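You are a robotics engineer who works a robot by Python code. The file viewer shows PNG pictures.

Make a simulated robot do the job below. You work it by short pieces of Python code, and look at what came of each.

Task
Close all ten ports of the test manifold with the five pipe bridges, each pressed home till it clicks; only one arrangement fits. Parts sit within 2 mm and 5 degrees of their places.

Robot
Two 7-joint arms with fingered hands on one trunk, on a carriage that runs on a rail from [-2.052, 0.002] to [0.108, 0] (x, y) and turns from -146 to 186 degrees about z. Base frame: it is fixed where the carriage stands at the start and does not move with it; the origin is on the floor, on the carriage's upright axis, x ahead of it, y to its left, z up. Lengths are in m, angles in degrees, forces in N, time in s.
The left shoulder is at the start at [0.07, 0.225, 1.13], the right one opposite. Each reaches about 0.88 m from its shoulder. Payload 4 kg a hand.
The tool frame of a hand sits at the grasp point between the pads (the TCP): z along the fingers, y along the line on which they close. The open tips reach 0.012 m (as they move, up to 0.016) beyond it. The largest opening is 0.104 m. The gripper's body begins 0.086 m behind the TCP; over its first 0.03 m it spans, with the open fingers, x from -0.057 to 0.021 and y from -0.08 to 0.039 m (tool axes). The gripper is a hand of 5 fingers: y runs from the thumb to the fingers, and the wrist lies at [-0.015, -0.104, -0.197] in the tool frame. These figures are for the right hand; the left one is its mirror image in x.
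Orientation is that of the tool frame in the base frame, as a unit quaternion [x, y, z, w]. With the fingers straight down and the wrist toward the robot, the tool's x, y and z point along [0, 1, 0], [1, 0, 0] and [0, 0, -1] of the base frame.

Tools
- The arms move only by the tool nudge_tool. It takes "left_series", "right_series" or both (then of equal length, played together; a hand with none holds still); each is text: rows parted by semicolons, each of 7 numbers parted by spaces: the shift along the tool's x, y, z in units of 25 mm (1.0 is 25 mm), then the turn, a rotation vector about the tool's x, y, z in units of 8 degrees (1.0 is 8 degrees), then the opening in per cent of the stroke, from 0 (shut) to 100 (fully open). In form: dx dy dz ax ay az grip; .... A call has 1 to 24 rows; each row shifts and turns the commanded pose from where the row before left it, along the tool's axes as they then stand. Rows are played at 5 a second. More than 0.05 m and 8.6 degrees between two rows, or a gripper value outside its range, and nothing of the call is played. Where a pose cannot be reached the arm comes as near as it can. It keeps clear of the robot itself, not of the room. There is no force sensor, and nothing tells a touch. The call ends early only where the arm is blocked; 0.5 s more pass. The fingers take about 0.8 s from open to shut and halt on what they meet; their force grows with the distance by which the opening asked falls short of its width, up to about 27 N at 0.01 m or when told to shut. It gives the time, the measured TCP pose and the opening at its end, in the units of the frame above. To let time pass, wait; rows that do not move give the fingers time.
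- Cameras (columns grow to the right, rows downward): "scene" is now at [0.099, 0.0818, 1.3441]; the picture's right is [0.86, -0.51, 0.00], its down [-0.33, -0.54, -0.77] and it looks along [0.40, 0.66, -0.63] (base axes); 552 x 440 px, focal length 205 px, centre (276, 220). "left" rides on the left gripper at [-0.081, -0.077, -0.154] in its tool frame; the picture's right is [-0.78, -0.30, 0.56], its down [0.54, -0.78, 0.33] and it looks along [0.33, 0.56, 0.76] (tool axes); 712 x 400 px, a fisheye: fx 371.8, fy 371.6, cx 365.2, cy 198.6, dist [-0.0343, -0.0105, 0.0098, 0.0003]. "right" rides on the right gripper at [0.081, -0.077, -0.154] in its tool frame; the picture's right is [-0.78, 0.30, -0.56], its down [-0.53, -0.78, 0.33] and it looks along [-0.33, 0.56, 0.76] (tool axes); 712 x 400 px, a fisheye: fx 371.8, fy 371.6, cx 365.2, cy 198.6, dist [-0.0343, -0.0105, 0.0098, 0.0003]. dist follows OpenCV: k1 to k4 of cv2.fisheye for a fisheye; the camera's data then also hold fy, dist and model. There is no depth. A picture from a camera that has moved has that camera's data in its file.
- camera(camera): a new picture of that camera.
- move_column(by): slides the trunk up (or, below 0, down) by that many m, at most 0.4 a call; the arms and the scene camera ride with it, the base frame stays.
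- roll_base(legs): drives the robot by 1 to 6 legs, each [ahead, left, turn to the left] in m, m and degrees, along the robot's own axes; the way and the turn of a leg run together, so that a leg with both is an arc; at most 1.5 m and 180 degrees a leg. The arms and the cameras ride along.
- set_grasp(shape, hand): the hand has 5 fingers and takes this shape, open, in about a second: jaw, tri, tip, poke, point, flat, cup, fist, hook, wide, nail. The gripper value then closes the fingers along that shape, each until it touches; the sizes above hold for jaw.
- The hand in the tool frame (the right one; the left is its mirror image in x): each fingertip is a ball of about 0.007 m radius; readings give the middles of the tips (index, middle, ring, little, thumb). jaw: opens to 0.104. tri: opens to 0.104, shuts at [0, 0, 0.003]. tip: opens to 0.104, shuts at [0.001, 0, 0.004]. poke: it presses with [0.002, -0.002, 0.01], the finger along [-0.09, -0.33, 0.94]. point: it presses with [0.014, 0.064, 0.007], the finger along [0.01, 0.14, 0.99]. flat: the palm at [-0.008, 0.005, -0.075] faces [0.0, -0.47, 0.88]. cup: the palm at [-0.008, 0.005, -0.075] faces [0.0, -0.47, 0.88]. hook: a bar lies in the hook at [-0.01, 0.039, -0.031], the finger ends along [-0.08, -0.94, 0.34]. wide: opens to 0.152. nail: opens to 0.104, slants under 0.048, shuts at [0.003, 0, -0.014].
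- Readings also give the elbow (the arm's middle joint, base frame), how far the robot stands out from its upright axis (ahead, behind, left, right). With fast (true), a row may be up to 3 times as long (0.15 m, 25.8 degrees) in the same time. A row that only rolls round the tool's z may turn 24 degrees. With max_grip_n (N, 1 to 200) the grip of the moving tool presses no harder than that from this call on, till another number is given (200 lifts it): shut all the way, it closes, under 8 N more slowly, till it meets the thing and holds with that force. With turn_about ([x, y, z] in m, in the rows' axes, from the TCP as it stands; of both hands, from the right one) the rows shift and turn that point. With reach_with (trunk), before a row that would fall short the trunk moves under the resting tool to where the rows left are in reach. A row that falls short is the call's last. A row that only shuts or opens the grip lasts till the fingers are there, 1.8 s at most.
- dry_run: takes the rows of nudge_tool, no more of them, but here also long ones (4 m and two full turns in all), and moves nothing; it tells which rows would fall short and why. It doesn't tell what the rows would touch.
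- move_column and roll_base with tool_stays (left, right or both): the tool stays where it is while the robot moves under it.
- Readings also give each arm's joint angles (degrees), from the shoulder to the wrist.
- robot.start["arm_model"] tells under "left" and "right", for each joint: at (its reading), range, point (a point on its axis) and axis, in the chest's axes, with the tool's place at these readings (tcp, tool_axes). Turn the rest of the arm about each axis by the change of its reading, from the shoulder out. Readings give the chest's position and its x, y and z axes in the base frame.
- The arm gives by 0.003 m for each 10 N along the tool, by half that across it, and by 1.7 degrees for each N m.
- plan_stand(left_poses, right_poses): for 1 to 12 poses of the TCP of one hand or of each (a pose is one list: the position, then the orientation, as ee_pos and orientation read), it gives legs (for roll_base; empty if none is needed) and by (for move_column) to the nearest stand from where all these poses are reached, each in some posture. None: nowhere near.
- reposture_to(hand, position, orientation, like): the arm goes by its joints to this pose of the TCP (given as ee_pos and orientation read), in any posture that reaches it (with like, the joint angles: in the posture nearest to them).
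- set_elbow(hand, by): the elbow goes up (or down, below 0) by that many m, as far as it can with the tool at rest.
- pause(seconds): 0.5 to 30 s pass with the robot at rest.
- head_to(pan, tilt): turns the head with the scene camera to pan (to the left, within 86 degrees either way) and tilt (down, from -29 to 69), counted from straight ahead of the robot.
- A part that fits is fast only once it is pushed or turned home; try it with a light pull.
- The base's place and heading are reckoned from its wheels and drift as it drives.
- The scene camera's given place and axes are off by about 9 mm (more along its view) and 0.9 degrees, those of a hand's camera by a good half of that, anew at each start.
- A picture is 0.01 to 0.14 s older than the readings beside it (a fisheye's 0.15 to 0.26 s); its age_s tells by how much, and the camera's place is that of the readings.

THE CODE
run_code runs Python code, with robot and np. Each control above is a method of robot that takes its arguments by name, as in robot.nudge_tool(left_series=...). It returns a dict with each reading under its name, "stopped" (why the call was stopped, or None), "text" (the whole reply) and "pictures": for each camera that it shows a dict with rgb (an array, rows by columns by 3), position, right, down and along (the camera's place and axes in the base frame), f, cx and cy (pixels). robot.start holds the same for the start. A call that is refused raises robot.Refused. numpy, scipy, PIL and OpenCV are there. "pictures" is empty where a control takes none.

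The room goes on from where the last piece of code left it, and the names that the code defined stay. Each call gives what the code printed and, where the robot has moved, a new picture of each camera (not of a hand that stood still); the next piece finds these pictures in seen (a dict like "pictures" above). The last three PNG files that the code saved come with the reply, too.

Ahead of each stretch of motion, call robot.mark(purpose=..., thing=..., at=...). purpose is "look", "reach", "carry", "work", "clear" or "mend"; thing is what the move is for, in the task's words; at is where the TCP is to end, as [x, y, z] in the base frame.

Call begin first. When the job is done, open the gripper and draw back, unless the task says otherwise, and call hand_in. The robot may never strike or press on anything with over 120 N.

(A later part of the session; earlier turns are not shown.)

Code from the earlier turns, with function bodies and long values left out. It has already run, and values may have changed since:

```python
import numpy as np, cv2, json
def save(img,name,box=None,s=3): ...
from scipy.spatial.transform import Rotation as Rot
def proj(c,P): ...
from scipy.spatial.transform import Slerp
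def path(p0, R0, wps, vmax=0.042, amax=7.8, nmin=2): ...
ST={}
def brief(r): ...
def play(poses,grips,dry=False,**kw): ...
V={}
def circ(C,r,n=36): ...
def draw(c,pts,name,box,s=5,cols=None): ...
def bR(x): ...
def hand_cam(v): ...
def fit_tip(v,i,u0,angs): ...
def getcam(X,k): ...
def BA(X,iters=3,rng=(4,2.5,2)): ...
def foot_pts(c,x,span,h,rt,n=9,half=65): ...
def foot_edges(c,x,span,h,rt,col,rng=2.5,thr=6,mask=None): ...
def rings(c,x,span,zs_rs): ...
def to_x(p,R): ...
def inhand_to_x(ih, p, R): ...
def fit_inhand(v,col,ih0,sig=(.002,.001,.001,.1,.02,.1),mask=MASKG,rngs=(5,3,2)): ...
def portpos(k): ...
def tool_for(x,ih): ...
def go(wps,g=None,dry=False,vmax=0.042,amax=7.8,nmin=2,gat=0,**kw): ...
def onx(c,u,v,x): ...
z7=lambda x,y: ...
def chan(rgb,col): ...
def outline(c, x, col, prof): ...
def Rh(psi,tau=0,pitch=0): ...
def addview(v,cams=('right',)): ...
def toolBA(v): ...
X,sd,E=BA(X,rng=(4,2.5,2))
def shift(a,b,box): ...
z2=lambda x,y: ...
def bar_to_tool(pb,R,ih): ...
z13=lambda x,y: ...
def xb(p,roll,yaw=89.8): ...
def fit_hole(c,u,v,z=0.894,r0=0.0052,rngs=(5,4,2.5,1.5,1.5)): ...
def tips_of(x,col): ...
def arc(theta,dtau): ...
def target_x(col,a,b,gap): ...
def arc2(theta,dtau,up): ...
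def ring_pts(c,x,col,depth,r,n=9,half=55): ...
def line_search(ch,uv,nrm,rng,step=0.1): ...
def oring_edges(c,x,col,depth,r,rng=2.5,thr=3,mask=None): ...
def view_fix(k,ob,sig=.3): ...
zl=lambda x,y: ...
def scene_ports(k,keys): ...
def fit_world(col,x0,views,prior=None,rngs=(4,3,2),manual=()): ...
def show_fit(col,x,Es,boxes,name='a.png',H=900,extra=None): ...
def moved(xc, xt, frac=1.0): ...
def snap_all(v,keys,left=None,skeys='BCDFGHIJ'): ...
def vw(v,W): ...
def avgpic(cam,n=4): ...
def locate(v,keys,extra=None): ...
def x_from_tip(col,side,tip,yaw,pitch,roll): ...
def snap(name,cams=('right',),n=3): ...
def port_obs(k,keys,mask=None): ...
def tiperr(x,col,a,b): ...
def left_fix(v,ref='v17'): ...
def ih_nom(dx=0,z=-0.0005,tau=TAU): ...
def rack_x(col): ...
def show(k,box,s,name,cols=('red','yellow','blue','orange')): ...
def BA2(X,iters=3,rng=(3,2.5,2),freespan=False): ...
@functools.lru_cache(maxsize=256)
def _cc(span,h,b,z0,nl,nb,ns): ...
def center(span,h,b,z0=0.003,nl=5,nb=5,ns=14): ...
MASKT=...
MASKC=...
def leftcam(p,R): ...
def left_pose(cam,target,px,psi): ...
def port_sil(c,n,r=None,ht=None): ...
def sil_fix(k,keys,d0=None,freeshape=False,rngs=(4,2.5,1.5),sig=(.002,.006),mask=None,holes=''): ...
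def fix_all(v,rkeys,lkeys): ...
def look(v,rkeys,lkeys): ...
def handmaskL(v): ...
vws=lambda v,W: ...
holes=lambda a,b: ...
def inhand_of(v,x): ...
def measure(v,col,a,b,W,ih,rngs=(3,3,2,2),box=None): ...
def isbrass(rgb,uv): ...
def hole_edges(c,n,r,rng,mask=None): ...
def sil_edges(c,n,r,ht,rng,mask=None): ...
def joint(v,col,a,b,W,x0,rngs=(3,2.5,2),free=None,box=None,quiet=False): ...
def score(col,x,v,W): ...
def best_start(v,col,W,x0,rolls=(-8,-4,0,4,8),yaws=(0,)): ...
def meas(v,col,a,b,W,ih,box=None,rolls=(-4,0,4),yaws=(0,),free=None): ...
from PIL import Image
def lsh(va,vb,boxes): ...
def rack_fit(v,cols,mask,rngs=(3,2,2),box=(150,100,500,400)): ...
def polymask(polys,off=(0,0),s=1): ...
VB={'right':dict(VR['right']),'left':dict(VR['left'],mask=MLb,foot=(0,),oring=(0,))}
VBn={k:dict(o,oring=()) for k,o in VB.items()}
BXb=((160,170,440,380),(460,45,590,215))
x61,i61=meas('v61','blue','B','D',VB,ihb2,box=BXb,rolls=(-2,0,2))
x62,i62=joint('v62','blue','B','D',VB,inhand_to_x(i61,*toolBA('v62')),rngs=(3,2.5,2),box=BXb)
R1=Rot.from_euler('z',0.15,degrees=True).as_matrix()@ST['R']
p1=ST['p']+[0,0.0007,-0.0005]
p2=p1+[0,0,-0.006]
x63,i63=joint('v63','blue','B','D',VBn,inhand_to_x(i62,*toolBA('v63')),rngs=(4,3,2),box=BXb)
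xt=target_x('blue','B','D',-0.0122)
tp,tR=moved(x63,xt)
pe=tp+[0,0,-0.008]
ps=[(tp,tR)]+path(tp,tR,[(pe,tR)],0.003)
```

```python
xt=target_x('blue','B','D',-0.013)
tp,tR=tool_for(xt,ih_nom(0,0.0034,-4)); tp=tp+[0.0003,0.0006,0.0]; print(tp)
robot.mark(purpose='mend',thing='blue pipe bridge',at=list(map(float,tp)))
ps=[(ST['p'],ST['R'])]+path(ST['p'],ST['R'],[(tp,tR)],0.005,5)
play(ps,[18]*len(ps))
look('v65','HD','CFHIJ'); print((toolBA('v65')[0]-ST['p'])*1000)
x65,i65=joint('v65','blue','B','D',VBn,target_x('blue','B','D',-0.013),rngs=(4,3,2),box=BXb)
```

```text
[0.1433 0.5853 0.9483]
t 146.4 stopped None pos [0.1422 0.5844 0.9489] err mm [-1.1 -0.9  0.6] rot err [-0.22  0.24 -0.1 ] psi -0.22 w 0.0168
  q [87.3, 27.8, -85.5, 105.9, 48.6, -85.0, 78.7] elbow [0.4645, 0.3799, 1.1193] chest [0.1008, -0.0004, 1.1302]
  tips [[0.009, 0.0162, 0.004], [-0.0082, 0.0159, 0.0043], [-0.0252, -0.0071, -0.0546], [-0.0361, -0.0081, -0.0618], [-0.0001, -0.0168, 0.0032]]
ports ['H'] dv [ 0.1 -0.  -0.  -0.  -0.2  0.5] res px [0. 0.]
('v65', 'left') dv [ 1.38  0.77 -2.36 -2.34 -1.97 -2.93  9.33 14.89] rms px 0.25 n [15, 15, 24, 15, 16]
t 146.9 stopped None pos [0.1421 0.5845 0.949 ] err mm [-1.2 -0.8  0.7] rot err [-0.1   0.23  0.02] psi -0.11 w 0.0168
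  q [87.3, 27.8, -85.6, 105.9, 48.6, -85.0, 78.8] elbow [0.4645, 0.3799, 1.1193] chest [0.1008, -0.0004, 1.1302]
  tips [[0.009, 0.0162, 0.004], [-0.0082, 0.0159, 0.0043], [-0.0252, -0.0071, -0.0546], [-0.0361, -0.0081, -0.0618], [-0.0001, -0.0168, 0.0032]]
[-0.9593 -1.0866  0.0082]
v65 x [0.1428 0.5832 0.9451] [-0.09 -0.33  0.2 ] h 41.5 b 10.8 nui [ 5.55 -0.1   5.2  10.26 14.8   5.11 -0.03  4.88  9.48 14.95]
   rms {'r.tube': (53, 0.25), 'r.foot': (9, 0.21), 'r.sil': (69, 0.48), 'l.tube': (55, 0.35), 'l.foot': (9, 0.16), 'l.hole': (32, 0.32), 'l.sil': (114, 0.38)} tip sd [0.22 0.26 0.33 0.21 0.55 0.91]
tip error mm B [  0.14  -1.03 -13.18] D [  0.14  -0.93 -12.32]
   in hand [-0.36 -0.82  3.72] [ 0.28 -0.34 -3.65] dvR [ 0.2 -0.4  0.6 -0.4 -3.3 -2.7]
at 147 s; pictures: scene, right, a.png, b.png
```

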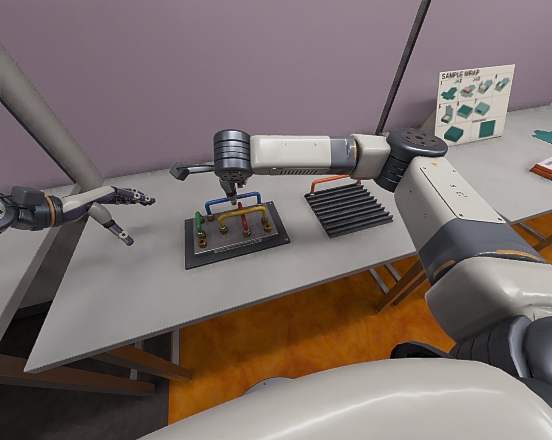

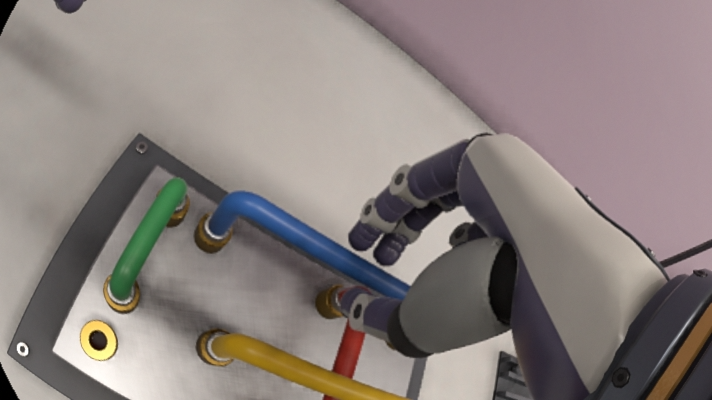

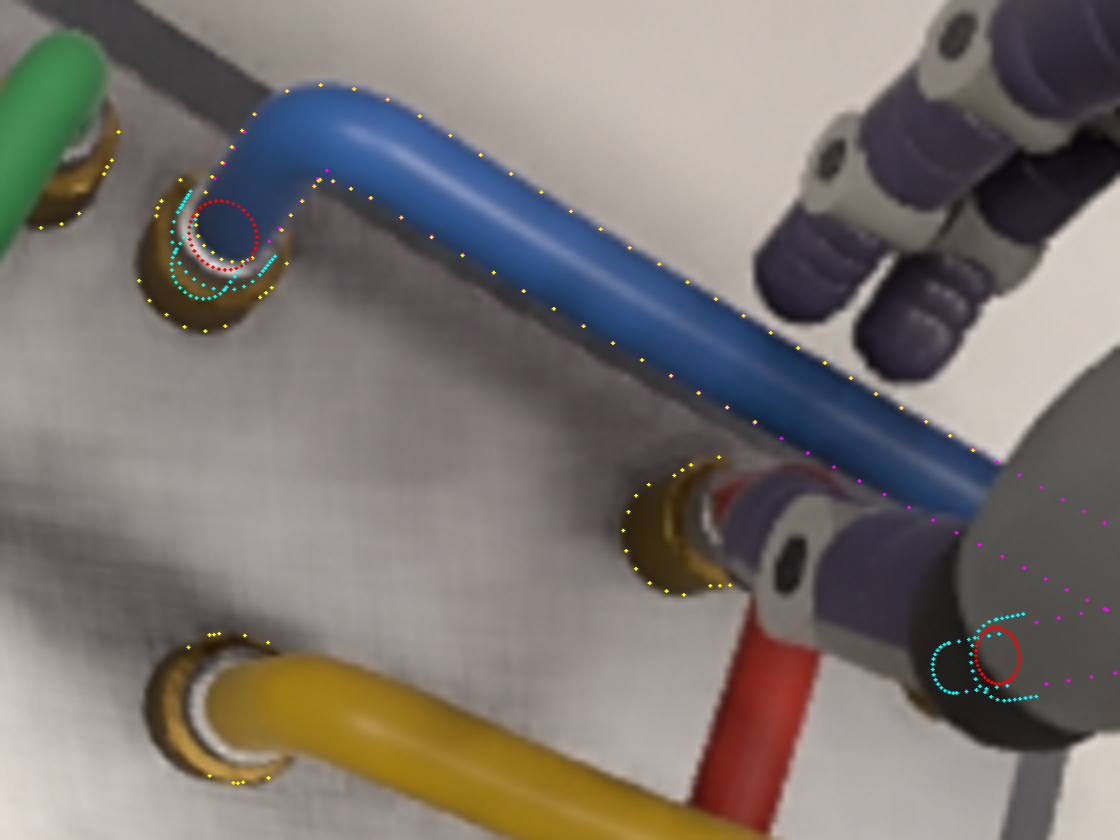

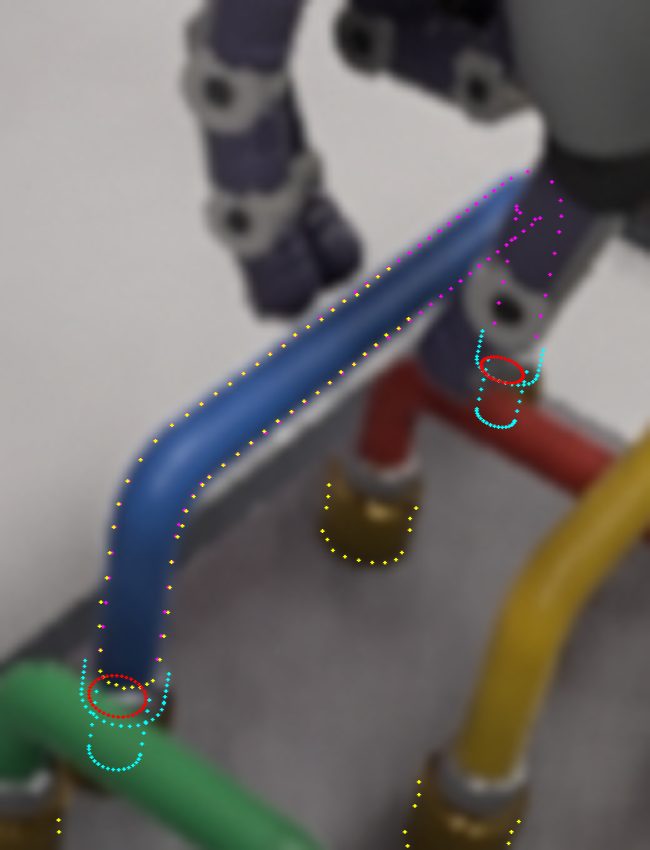

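```python
p0=ST['p']+[0,0,0]; pe=p0+[0,0,-0.0075]
robot.mark(purpose='work',thing='blue pipe bridge',at=list(map(float,pe)))
ps=[(p0,ST['R'])]+path(p0,ST['R'],[(pe,ST['R'])],0.003)
play(ps,[0]*len(ps),max_grip_n=20)
look('v66','HD','CFHIJ'); print((toolBA('v66')[0]-ST['p'])*1000)
x66,i66=joint('v66','blue','B','D',VBn,target_x('blue','B','D',-0.013),rngs=(4,3,2),box=BXb)
LBb={'leg':(472,155,498,186),'bend':(475,118,505,150),'bar':(495,108,520,132),'F':(535,195,572,226),'H':(525,250,562,288)}
lsh('v65','v66',LBb)
```

```text
t 148.7 stopped None pos [0.1414 0.5835 0.9482] err mm [-1.9 -1.8  7.4] rot err [ 0.36  0.35 -0.09] psi -0.22 w 0.006
  q [86.9, 27.8, -85.6, 105.9, 47.9, -84.8, 79.1] elbow [0.4674, 0.3823, 1.1189] chest [0.1018, 0.0003, 1.1311]
  tips [[0.0091, 0.0115, 0.0049], [-0.0104, 0.0111, 0.0048], [-0.0247, -0.0055, -0.0642], [-0.036, -0.0076, -0.0689], [-0.0009, -0.0099, 0.0029]]
ports ['H'] dv [ 0.6  0.8 -0.1  1.6 -1.2 -1.1] res px [ 0.01 -0.  ]
('v66', 'left') dv [ 1.6   0.05 -2.42 -3.05 -2.95 -3.17  9.33 14.89] rms px 0.25 n [15, 15, 24, 15, 16]
t 149.2 stopped None pos [0.1414 0.5834 0.9482] err mm [-1.9 -1.9  7.4] rot err [ 0.36  0.35 -0.09] psi -0.22 w 0.006
  q [86.9, 27.8, -85.6, 105.9, 47.8, -84.8, 79.1] elbow [0.4674, 0.3823, 1.1189] chest [0.1019, 0.0003, 1.131]
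  tips [[0.0091, 0.0115, 0.0049], [-0.0104, 0.0111, 0.0048], [-0.0245, -0.0046, -0.0656], [-0.0371, -0.005, -0.0706], [-0.0009, -0.0099, 0.0029]]
[-1.4229 -1.3214  6.6096]
v66 x [0.143  0.5836 0.9448] [0.28 0.06 0.56] h 41.5 b 10.7 nui [ 5.59 -0.08  5.2  10.27 14.69  5.12 -0.07  4.91  9.54 15.09]
   rms {'r.tube': (52, 0.26), 'r.foot': (9, 0.44), 'r.sil': (70, 0.5), 'l.tube': (57, 0.35), 'l.foot': (9, 0.4), 'l.hole': (32, 0.3), 'l.sil': (116, 0.44)} tip sd [0.18 0.26 0.32 0.19 0.35 0.69]
tip error mm B [ -0.17  -0.68 -13.04] D [ -0.17   0.37 -13.19]
   in hand [-1.13 -0.38  3.19] [ 0.73  0.06 -3.71] dvR [ 0.4  0.6  0.5 -1.6 -6.5 -3.4]
leg (array([-0.96, -0.35], dtype=float32), 0.956); bend (array([-1.43,  0.51], dtype=float32), 0.952); bar (array([-3.07,  1.46], dtype=float32), 0.959); F (array([-1.26, -0.21], dtype=float32), 0.964); H (array([-1.22, -0.35], dtype=float32), 0.965);
at 149 s; pictures: scene, right, a.png, b.png
```

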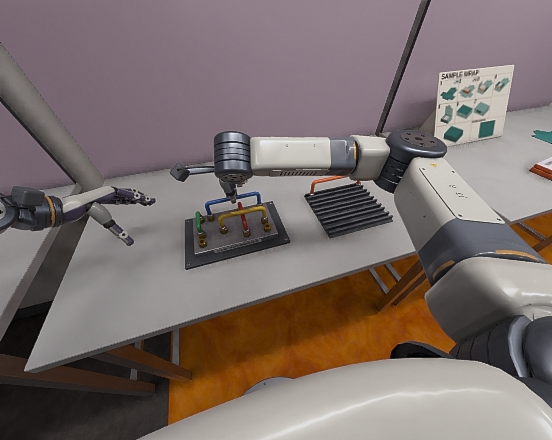

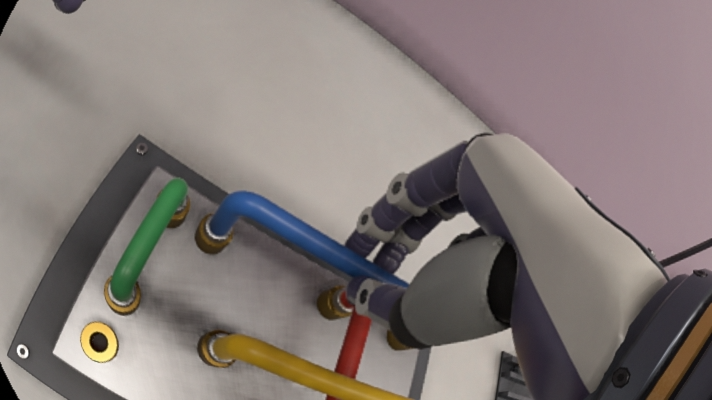

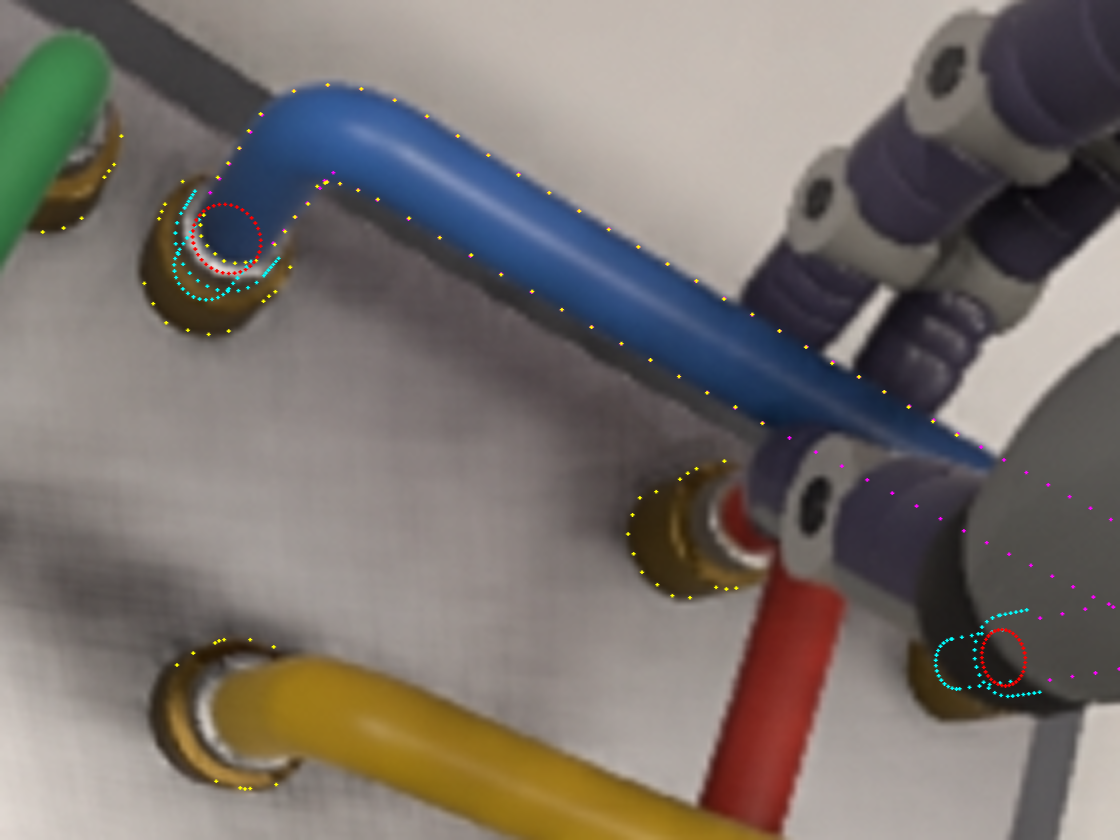

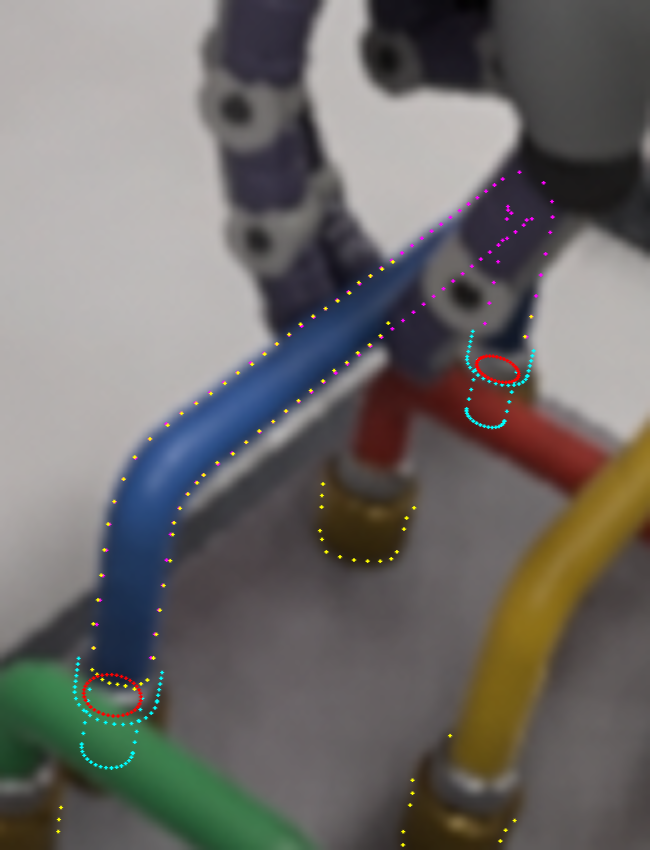

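```python
tp=np.r_[ST['p'][:2],0.9508]
robot.mark(purpose='work',thing='blue pipe bridge',at=list(map(float,tp)))
go([(tp,ST['R'])],vmax=0.004)
look('v67','HD','CFHIJ'); print((toolBA('v67')[0]-ST['p'])*1000)
x67,i67=joint('v67','blue','B','D',VBn,target_x('blue','B','D',-0.013),rngs=(4,3,2),box=BXb)
```

```text
t 150.3 stopped None pos [0.1422 0.5847 0.9489] err mm [-1.1 -0.6 -1.9] rot err [-0.22  0.23  0.02] psi -0.11 w 0.0054
  q [87.3, 27.8, -85.9, 105.8, 48.5, -84.8, 79.0] elbow [0.4651, 0.3818, 1.1232] chest [0.1008, 0.0001, 1.1347]
  tips [[0.0091, 0.0105, 0.0038], [-0.0104, 0.0111, 0.0048], [-0.0245, -0.0046, -0.0656], [-0.0371, -0.005, -0.0706], [-0.0009, -0.0099, 0.0029]]
ports ['H'] dv [ 0.3 -0.3 -0.  -0.4 -0.7  1.9] res px [0. 0.]
('v67', 'left') dv [ 1.46  0.98 -2.29 -2.39 -1.76 -2.64  9.33 14.89] rms px 0.26 n [15, 15, 24, 16, 16]
t 150.8 stopped None pos [0.1422 0.5849 0.9491] err mm [-1.1 -0.4 -1.7] rot err [-0.22  0.23  0.02] psi -0.11 w 0.0053
  q [87.3, 27.8, -85.9, 105.8, 48.5, -84.8, 79.0] elbow [0.4651, 0.3818, 1.1232] chest [0.1009, 0.0003, 1.1348]
  tips [[0.0091, 0.0105, 0.0038], [-0.01, 0.01, 0.0043], [-0.0245, -0.0046, -0.0656], [-0.0371, -0.005, -0.0706], [-0.0009, -0.0099, 0.0029]]
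[-1.5894 -0.6352 -1.7061]
v67 x [0.1427 0.5835 0.9454] [ 0.3  -0.19  0.46] h 41.5 b 10.8 nui [ 5.56 -0.07  5.2  10.24 14.84  5.17 -0.12  4.91  9.51 14.97]
   rms {'r.tube': (54, 0.35), 'r.foot': (9, 0.26), 'r.sil': (70, 0.5), 'l.tube': (57, 0.36), 'l.foot': (9, 0.19), 'l.hole': (32, 0.31), 'l.sil': (115, 0.42)} tip sd [0.17 0.24 0.32 0.17 0.31 0.64]
tip error mm B [ -0.17  -0.98 -12.7 ] D [ -0.17   0.13 -12.21]
   in hand [-0.9  -0.81  4.35] [ 0.62  0.15 -3.28] dvR [ 0.3 -0.9  0.7 -1.1 -9.5 -3.3]
at 151 s; pictures: scene, a.png, b.png
```

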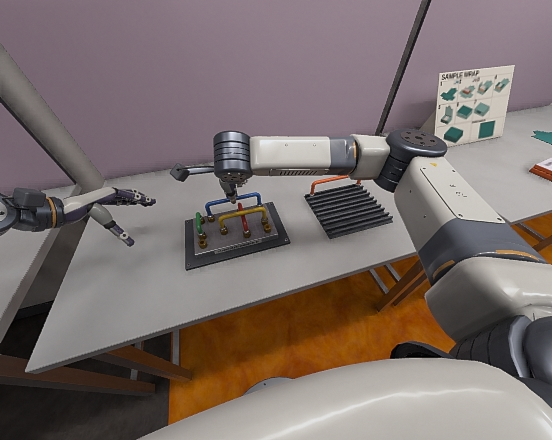

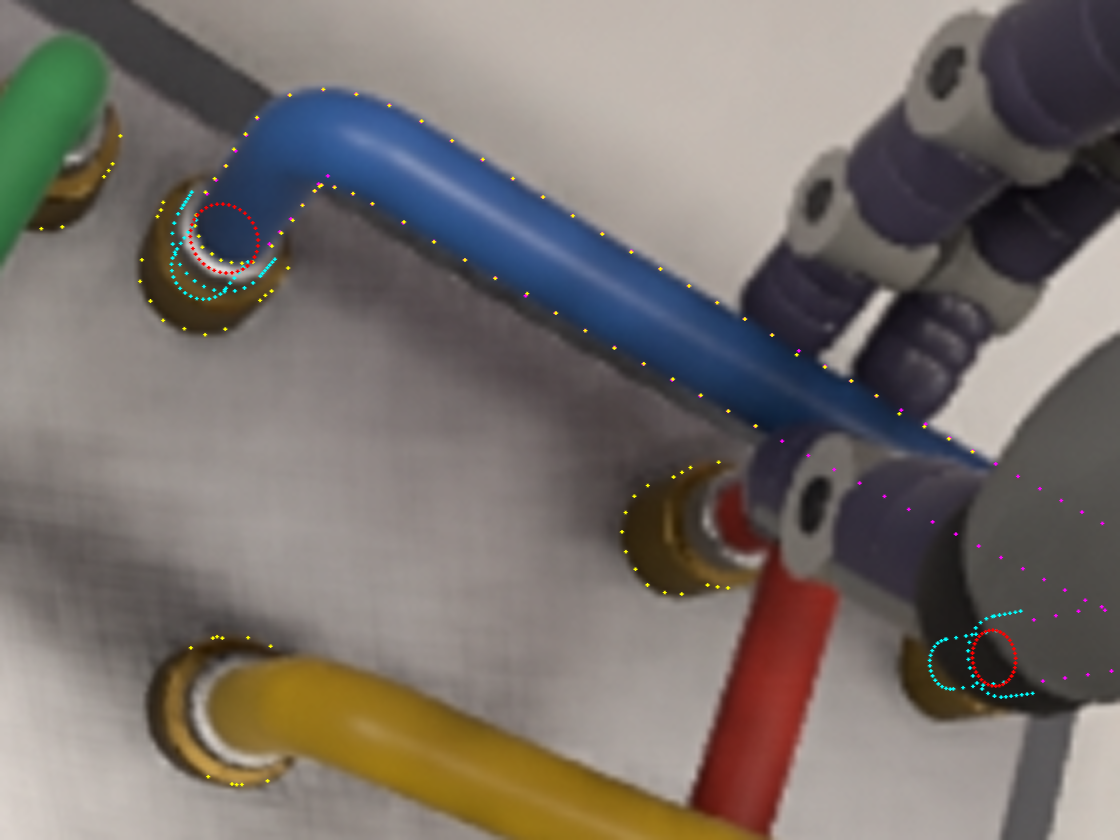

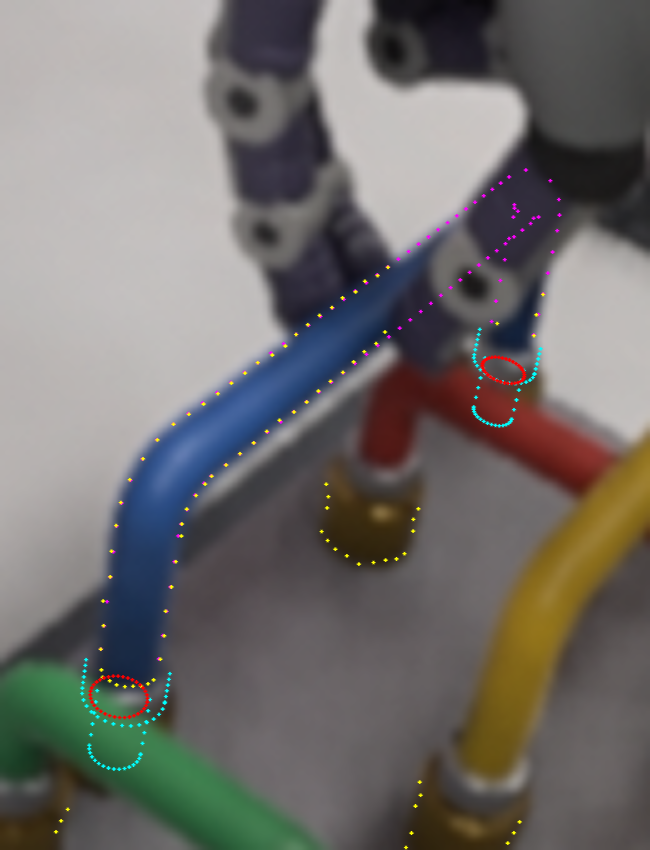

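```python
def collar_view(v,cam,keys,name,r=0.016,s=400,hs=(0.0,0.007)):
    c=getcam(X,(v,cam)); tiles=[]
    for n in keys:
        P=portpos(n); d=P-np.array(c['position']); L=np.linalg.norm(d); d/=L
        ex=np.cross(d,[0,0,1.]); ex/=np.linalg.norm(ex); ey=np.cross(d,ex)
        g=np.linspace(-r,r,s); U,W=np.meshgrid(g,g); Q=P+U[...,None]*ex+W[...,None]*ey
        uv=proj(c,Q.reshape(-1,3)).reshape(s,s,2).astype(np.float32)
        im=cv2.remap(c['rgb'],uv[...,0],uv[...,1],cv2.INTER_CUBIC); im=(255*(im/255.)**.7).astype(np.uint8)
        for h,rr,col in ((0,.0075,(255,0,255)),(.007,.0075,(0,255,255)),(0,.010,(0,255,0))):
            for q in circ(P+[0,0,h],rr,36):
                w=q-np.array(c['position']); w=w*L/(w@d); w=w+np.array(c['position'])-P
                cv2.circle(im,(int((w@ex+r)/(2*r)*s*8),int((w@ey+r)/(2*r)*s*8)),8,col,-1,cv2.LINE_AA,3)
        cv2.putText(im,'%s %s %.0f'%(v,n,np.degrees(np.arccos(-d[2]))),(5,20),0,.6,(255,255,255),2); tiles.append(im)
    return np.hstack(tiles)
Image.fromarray(np.vstack([collar_view('v64','right','BFCE',None),collar_view('v54','right','FICE',None),collar_view('v67','left','DGFC',None)])).save('a.png')
```

```text
at 151 s; pictures: a.png
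```

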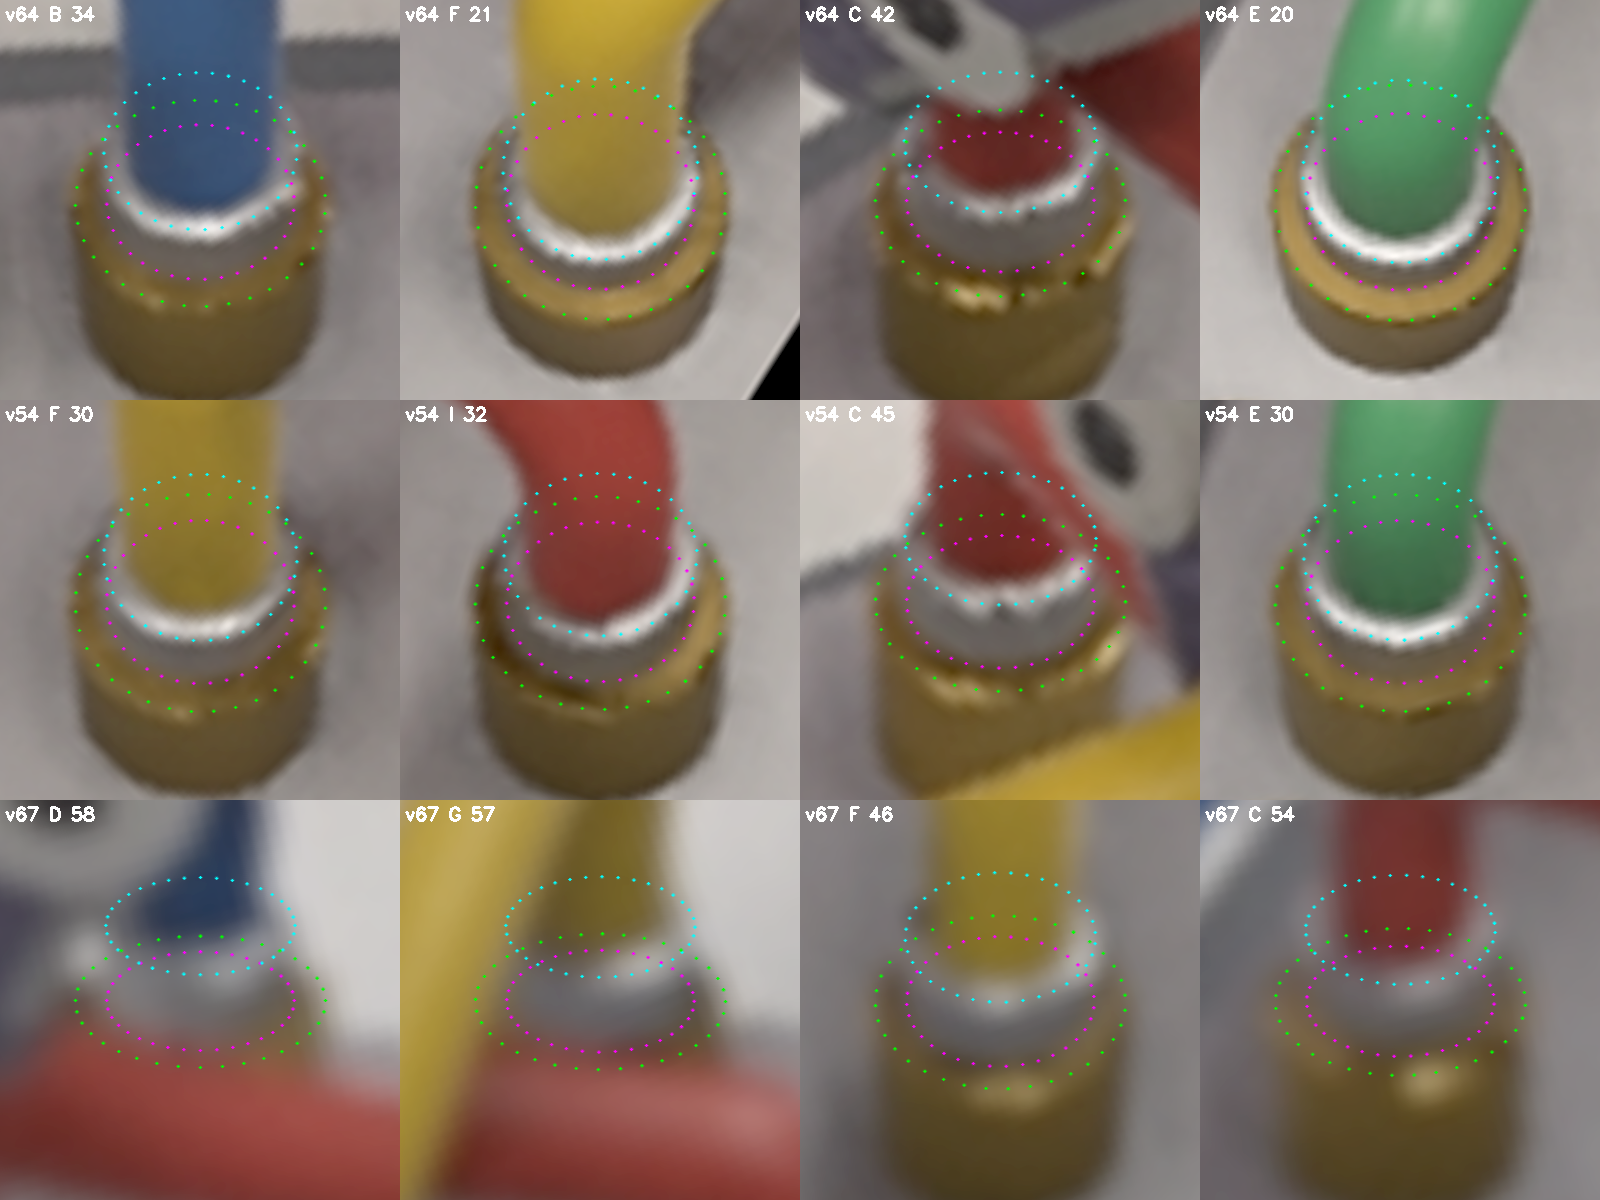

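```python
FREE='HJ'
iho=ih_nom(0,0.0022,-10); iho[1]=-0.0008
gp,gR=tool_for(rack_x('orange'),iho); gp=np.r_[gp[0]+0.0015,gp[1]+0.0016,0.9238]; print(gp)
hov=gp+[0,0,0.028]
R0=ST['R']; sl=Slerp([0,1],Rot.from_matrix([R0,gR]))
wps=[(ST['p']+[0.002,0,0.022],R0),(np.array([0.24,0.590,0.985]),sl(0.3).as_matrix()),(np.array([0.44,0.608,0.978]),sl(0.93).as_matrix()),(hov,gR)]
ps=[(ST['p'],R0)]+path(ST['p'],R0,wps)
play(ps,[20]*len(ps),dry=True)
robot.mark(purpose='reach',thing='orange pipe bridge',at=list(map(float,hov)))
play(ps,[20]*len(ps))
snap('v68',('right','left'),n=4); addview('v68'); brief(ST['r'])
xo68,io68=rack_fit('v68',('orange',),MASKT,box=(110,100,460,400))
save(V['v68']['left']['rgb'],'b.png',(430,70,660,300),5)
```

```text
[0.499  0.6115 0.9238]
13 rows
every row is in reach
right fingertips at the last pose, as now bent (base frame): [[0.49, 0.621, 0.949], [0.509, 0.621, 0.949], [0.524, 0.594, 1.015], [0.536, 0.593, 1.02], [0.499, 0.601, 0.946]]
t 154.5 stopped None pos [0.4982 0.6101 0.9515] err mm [-0.8 -1.4 -0.3] rot err [-0.48 -0.11  0.1 ] psi -0.01 w 0.0208
  q [82.3, 74.0, -81.7, 102.4, 62.0, -51.5, 37.3] elbow [0.647, 0.1817, 1.1198] chest [0.1012, 0.0006, 1.1351]
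  tips [[0.0089, 0.0169, 0.0042], [-0.0092, 0.0164, 0.0042], [-0.0255, -0.0063, -0.0554], [-0.0359, -0.0095, -0.0609], [0.0002, -0.0191, 0.0037]]
t 155.0 stopped None pos [0.4982 0.6102 0.9517] err mm [-0.8 -1.3 -0.1] rot err [-0.48 -0.11  0.1 ] psi -0.01 w 0.0208
  q [82.4, 74.0, -81.7, 102.4, 61.9, -51.6, 37.4] elbow [0.647, 0.1817, 1.1198] chest [0.1012, 0.0007, 1.135]
  tips [[0.0089, 0.0169, 0.0042], [-0.0092, 0.0164, 0.0042], [-0.0255, -0.0063, -0.0554], [-0.0359, -0.0095, -0.0609], [0.0002, -0.0191, 0.0037]]
dv [-0.2 -1.7 -0.2 -3.5 -0.1  0.5] bridge [0.4976 0.607  0.9199] [-0.11  0.01 -0.21] tool-cmd mm [-1.3 -2.8 -1. ] [-0.63 -0.08  0.08] in hand [ 0.11 -6.62 30.22] [-0.09  0.07 -9.58] cost 10.0 81
at 155 s; pictures: scene, right, a.png, b.png
```

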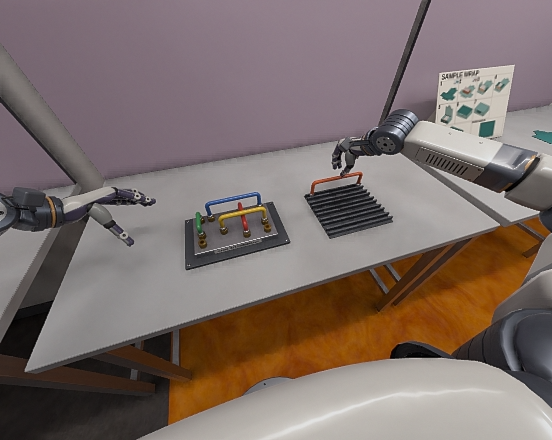

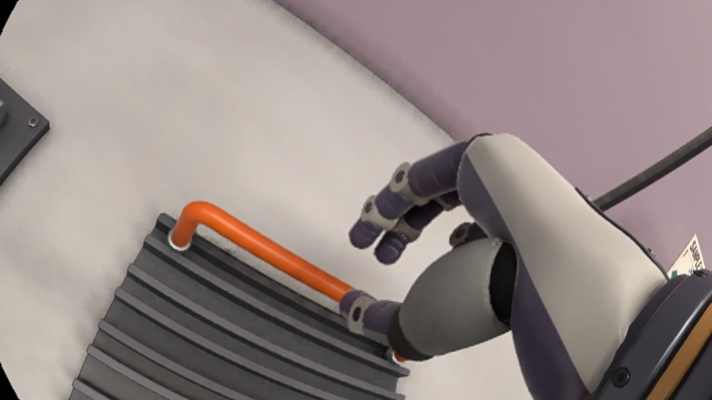

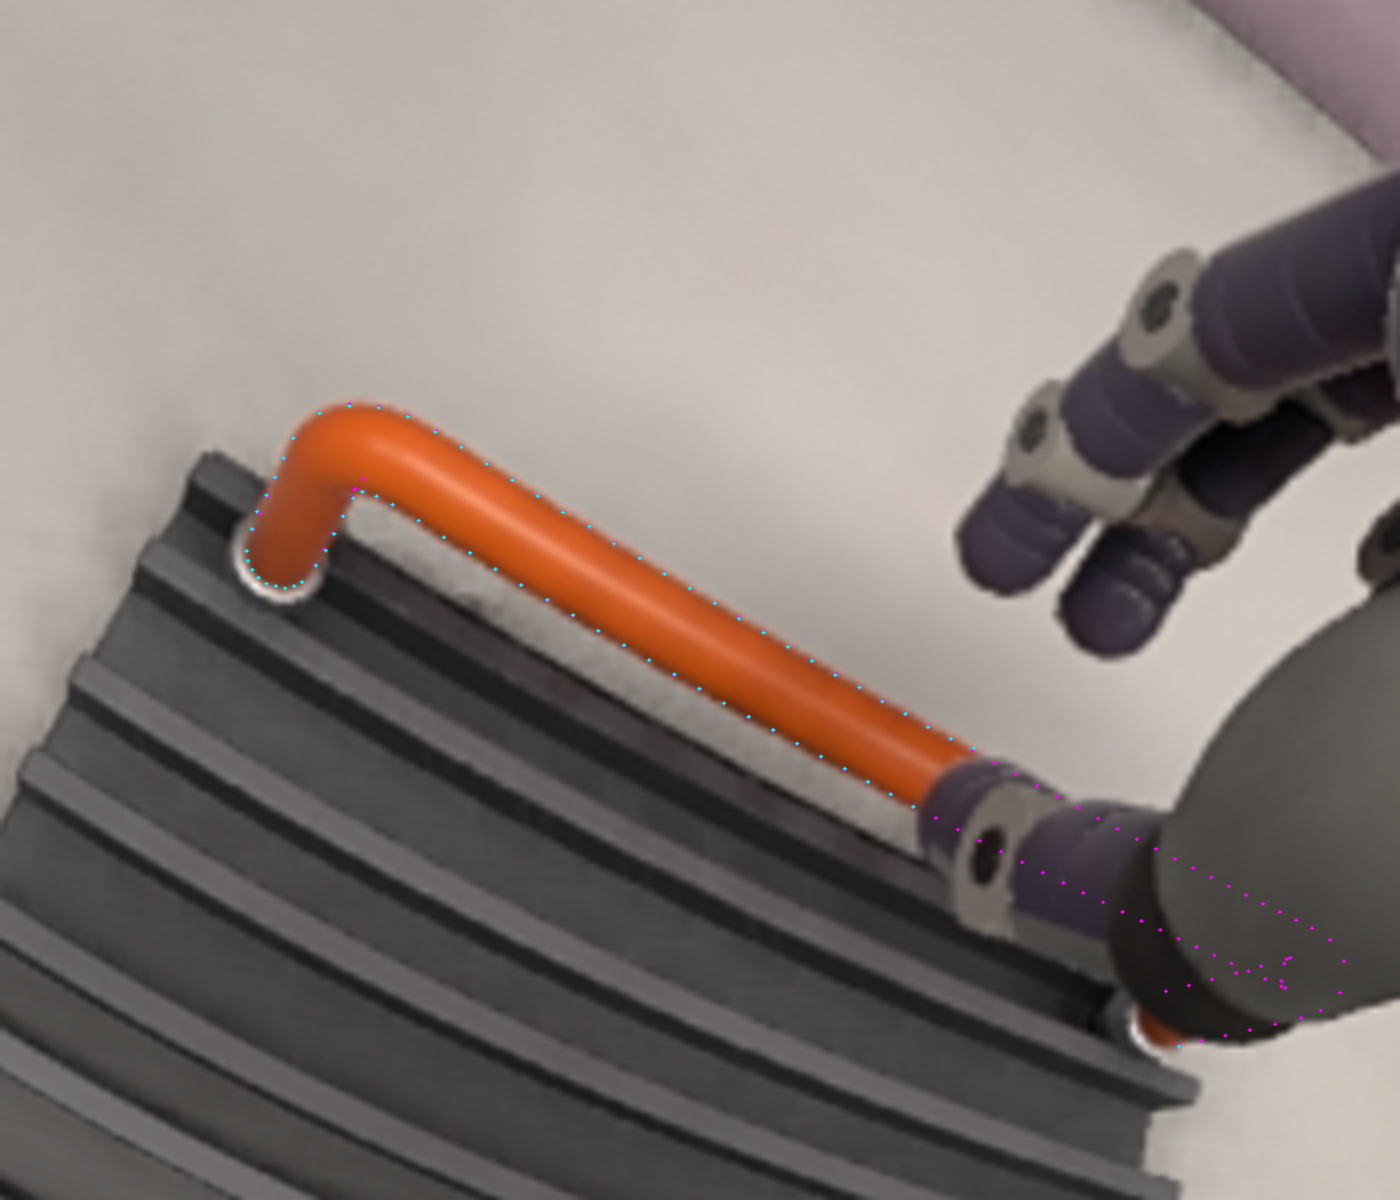

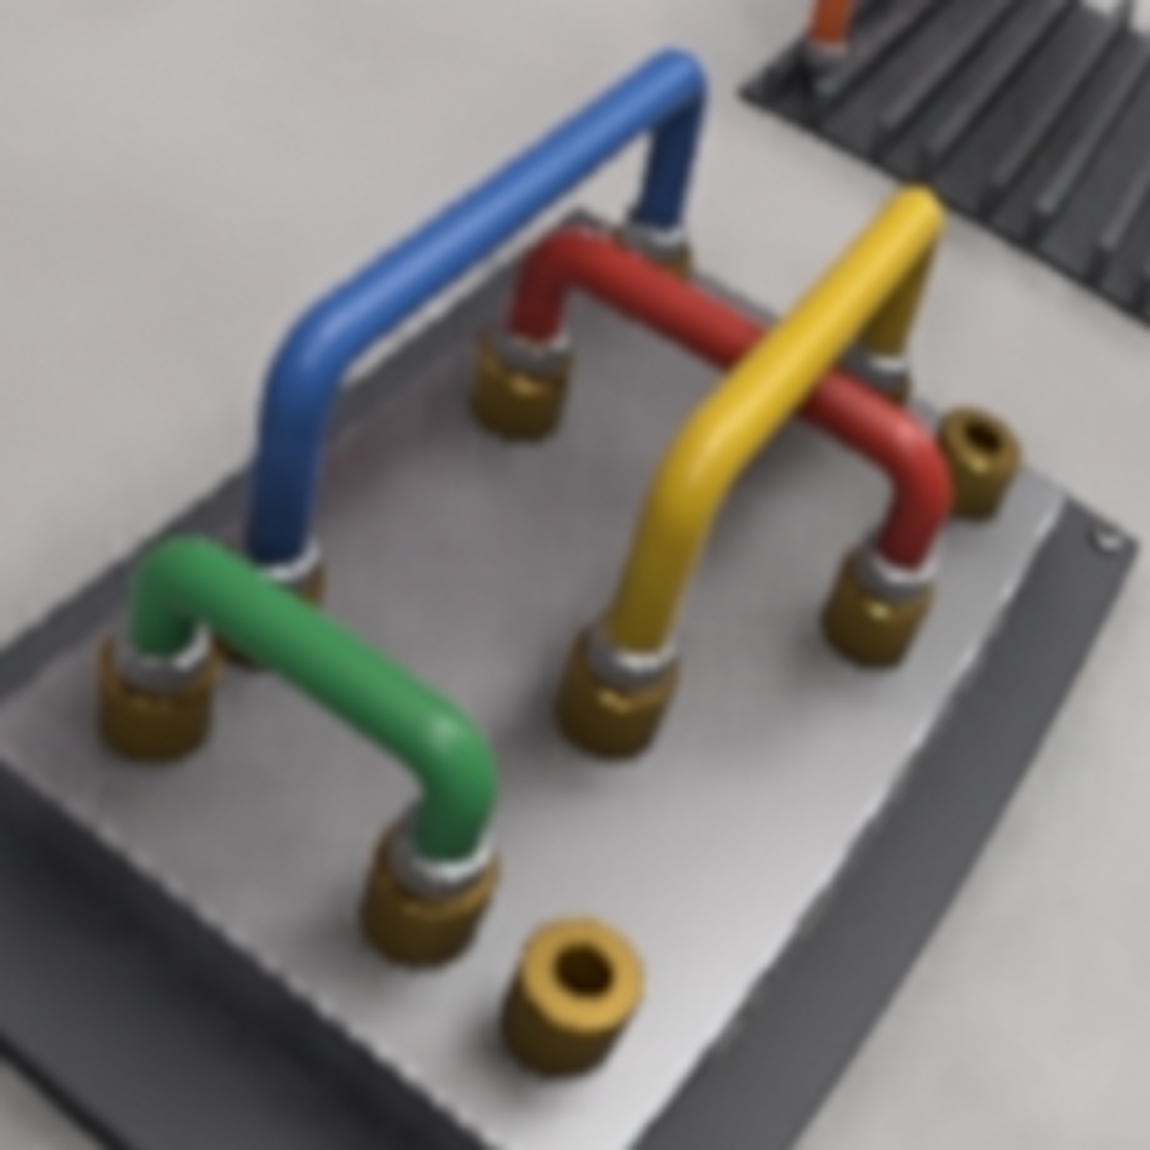

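```python
cp=gp+[0,-0.0006,0]
robot.mark(purpose='reach',thing='orange pipe bridge',at=list(map(float,cp)))
go([(np.r_[cp[:2],cp[2]+0.014],ST['R']),(cp,ST['R'])],vmax=0.012)
snap('v69',('right',),n=3); addview('v69'); brief(ST['r'])
xo69,io69=rack_fit('v69',('orange',),MASKT,box=(130,80,480,380))
_=fit_inhand('v69','orange',iho,sig=(.003,.003,.005,.1,.01,.1),mask=MASKT)
```

```text
t 156.1 stopped None pos [0.4971 0.61   0.9234] err mm [-1.9 -0.9 -0.4] rot err [-0.24  0.46  0.15] psi 0.04 w 0.0208
  q [79.0, 74.0, -82.6, 102.2, 59.0, -47.7, 39.6] elbow [0.6461, 0.1823, 1.111] chest [0.1012, 0.0008, 1.1351]
  tips [[0.0089, 0.0169, 0.0042], [-0.0092, 0.0164, 0.0042], [-0.0255, -0.0063, -0.0554], [-0.0359, -0.0095, -0.0609], [0.0002, -0.0191, 0.0037]]
t 156.6 stopped None pos [0.4971 0.6099 0.9236] err mm [-1.9 -1.  -0.2] rot err [-0.24  0.46  0.15] psi 0.04 w 0.0208
  q [79.0, 74.0, -82.6, 102.2, 59.0, -47.8, 39.6] elbow [0.6461, 0.1823, 1.111] chest [0.1012, 0.0007, 1.135]
  tips [[0.0089, 0.0169, 0.0042], [-0.0092, 0.0164, 0.0042], [-0.0255, -0.0063, -0.0554], [-0.0359, -0.0095, -0.0609], [0.0002, -0.0191, 0.0037]]
dv [ 0.  -2.  -0.3 -2.9 -1.4 -2.7] bridge [0.4975 0.6073 0.9199] [-0.11  0.01 -0.36] tool-cmd mm [-1.9 -3.2 -0.1] [-0.36  0.34 -0.01] in hand [-0.44 -0.99  3.69] [  0.06  -0.32 -10.  ] cost 13.0 86
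inhand mm [-0.65 -0.78  4.04] deg [ 0.36  0.2  -9.72] sd [0.15 0.51 1.05] [0.14 0.28 0.33] n 56 9 cost 7.6
at 157 s; pictures: scene, right, a.png
```

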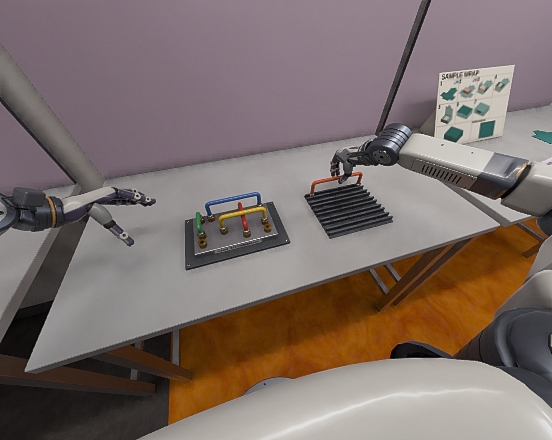

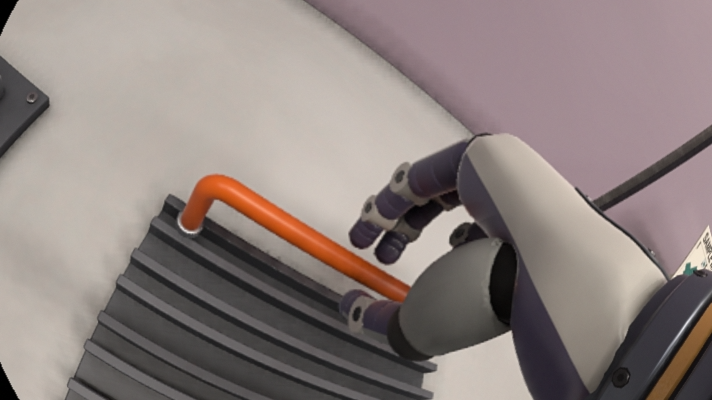

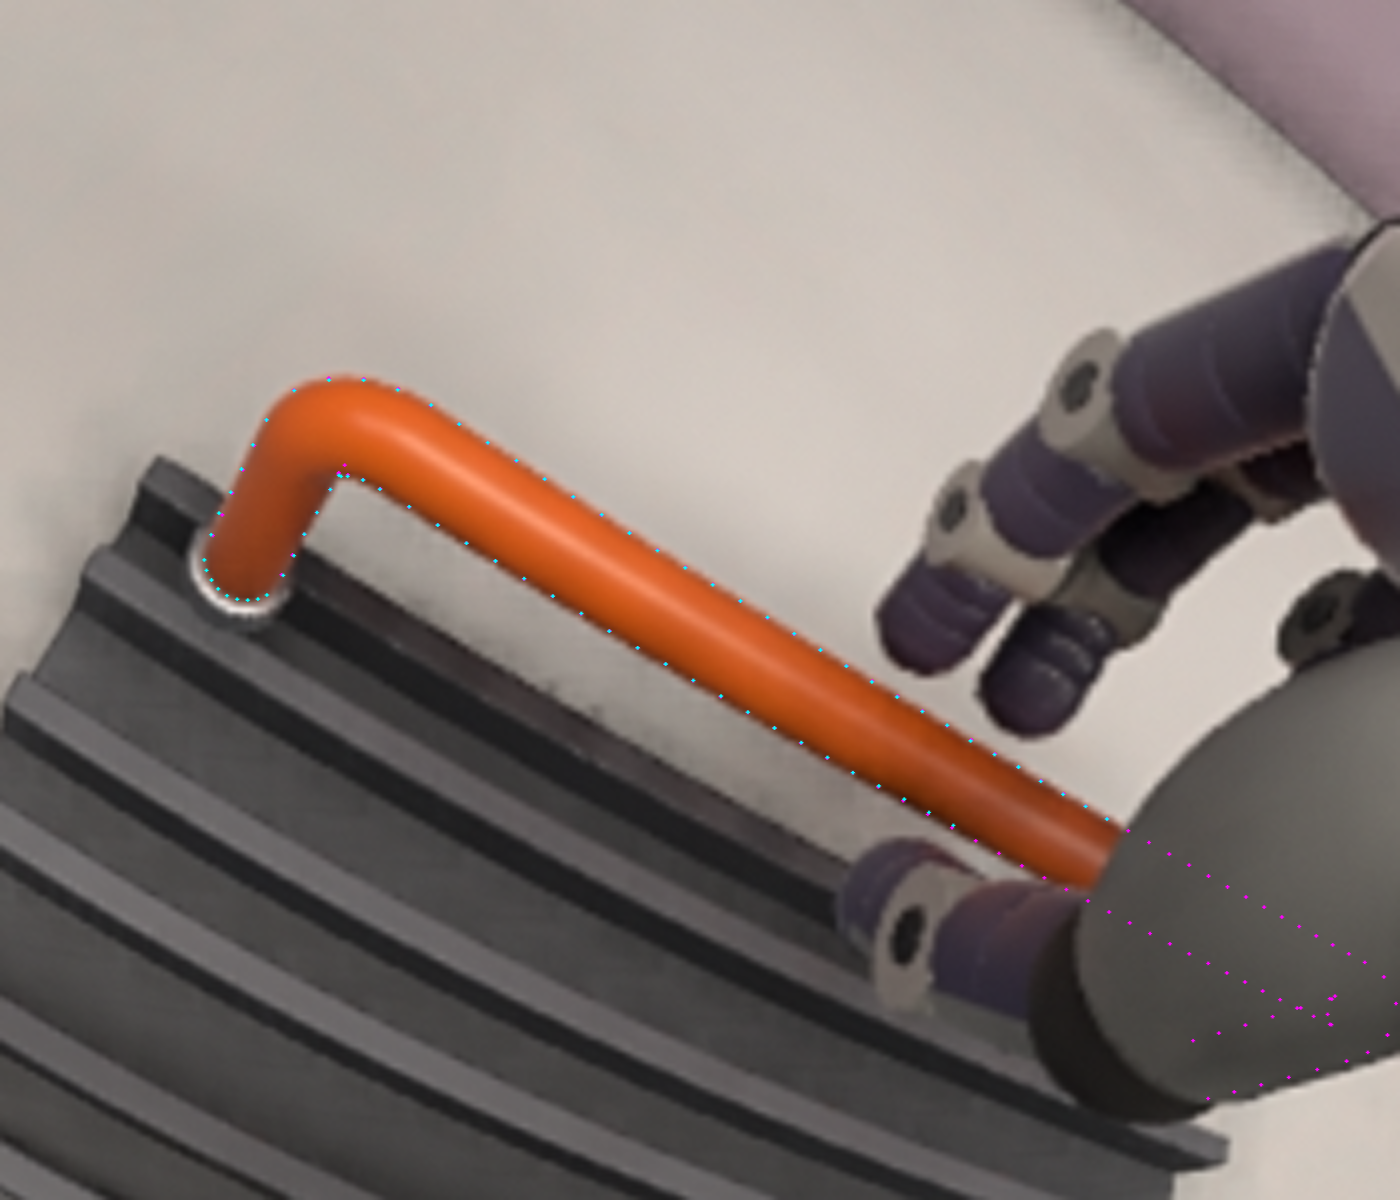

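```python
p0=ST['p']+[0,0,-0.0009]
robot.mark(purpose='reach',thing='orange pipe bridge',at=list(map(float,p0)))
play([(p0,ST['R'])]*2,[20,7],max_grip_n=6)
snap('v70',('right',),n=3); addview('v70'); brief(ST['r'])
ih70,c,img=fit_inhand('v70','orange',iho,mask=MASKC); draw(c,img,'a.png',(160,150,440,350),5);
t_=np.array(ST['r']['right_fingertips']); ym=((t_[0,1]+t_[1,1])/2+t_[4,1])/2; print('ymid',ym*1000,'z est',(ih70[2]+(ym-ih70[1])/0.5)*1000-0.45)
```

```text
t 157.8 stopped None pos [0.4973 0.6094 0.9234] err mm [-1.7 -1.5  0.5] rot err [-0.24  0.46  0.15] psi 0.04 w 0.0099
  q [78.9, 74.0, -82.6, 102.2, 58.9, -47.6, 39.7] elbow [0.6475, 0.1812, 1.1129] chest [0.1012, 0.0008, 1.135]
  tips [[0.0081, 0.0115, 0.0036], [-0.0092, 0.0102, 0.0034], [-0.025, -0.0073, -0.0603], [-0.0359, -0.0074, -0.0672], [0.0002, -0.012, 0.0028]]
t 158.3 stopped None pos [0.4973 0.6094 0.9235] err mm [-1.7 -1.5  0.6] rot err [-0.24  0.46  0.15] psi 0.04 w 0.0098
  q [78.9, 74.0, -82.6, 102.2, 58.9, -47.6, 39.7] elbow [0.6475, 0.1812, 1.1129] chest [0.1012, 0.0008, 1.135]
  tips [[0.0081, 0.0115, 0.0036], [-0.0092, 0.0102, 0.0034], [-0.0253, -0.0063, -0.0653], [-0.0363, -0.0068, -0.0692], [0.0002, -0.012, 0.0028]]
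inhand mm [-0.84 -0.3   2.4 ] deg [  0.02   0.03 -10.25] sd [0.15 0.35 0.7 ] [0.15 0.3  0.28] n 52 9 cost 5.0
ymid -0.575 z est 1.39839939550935
at 158 s; pictures: scene, right, a.png
```

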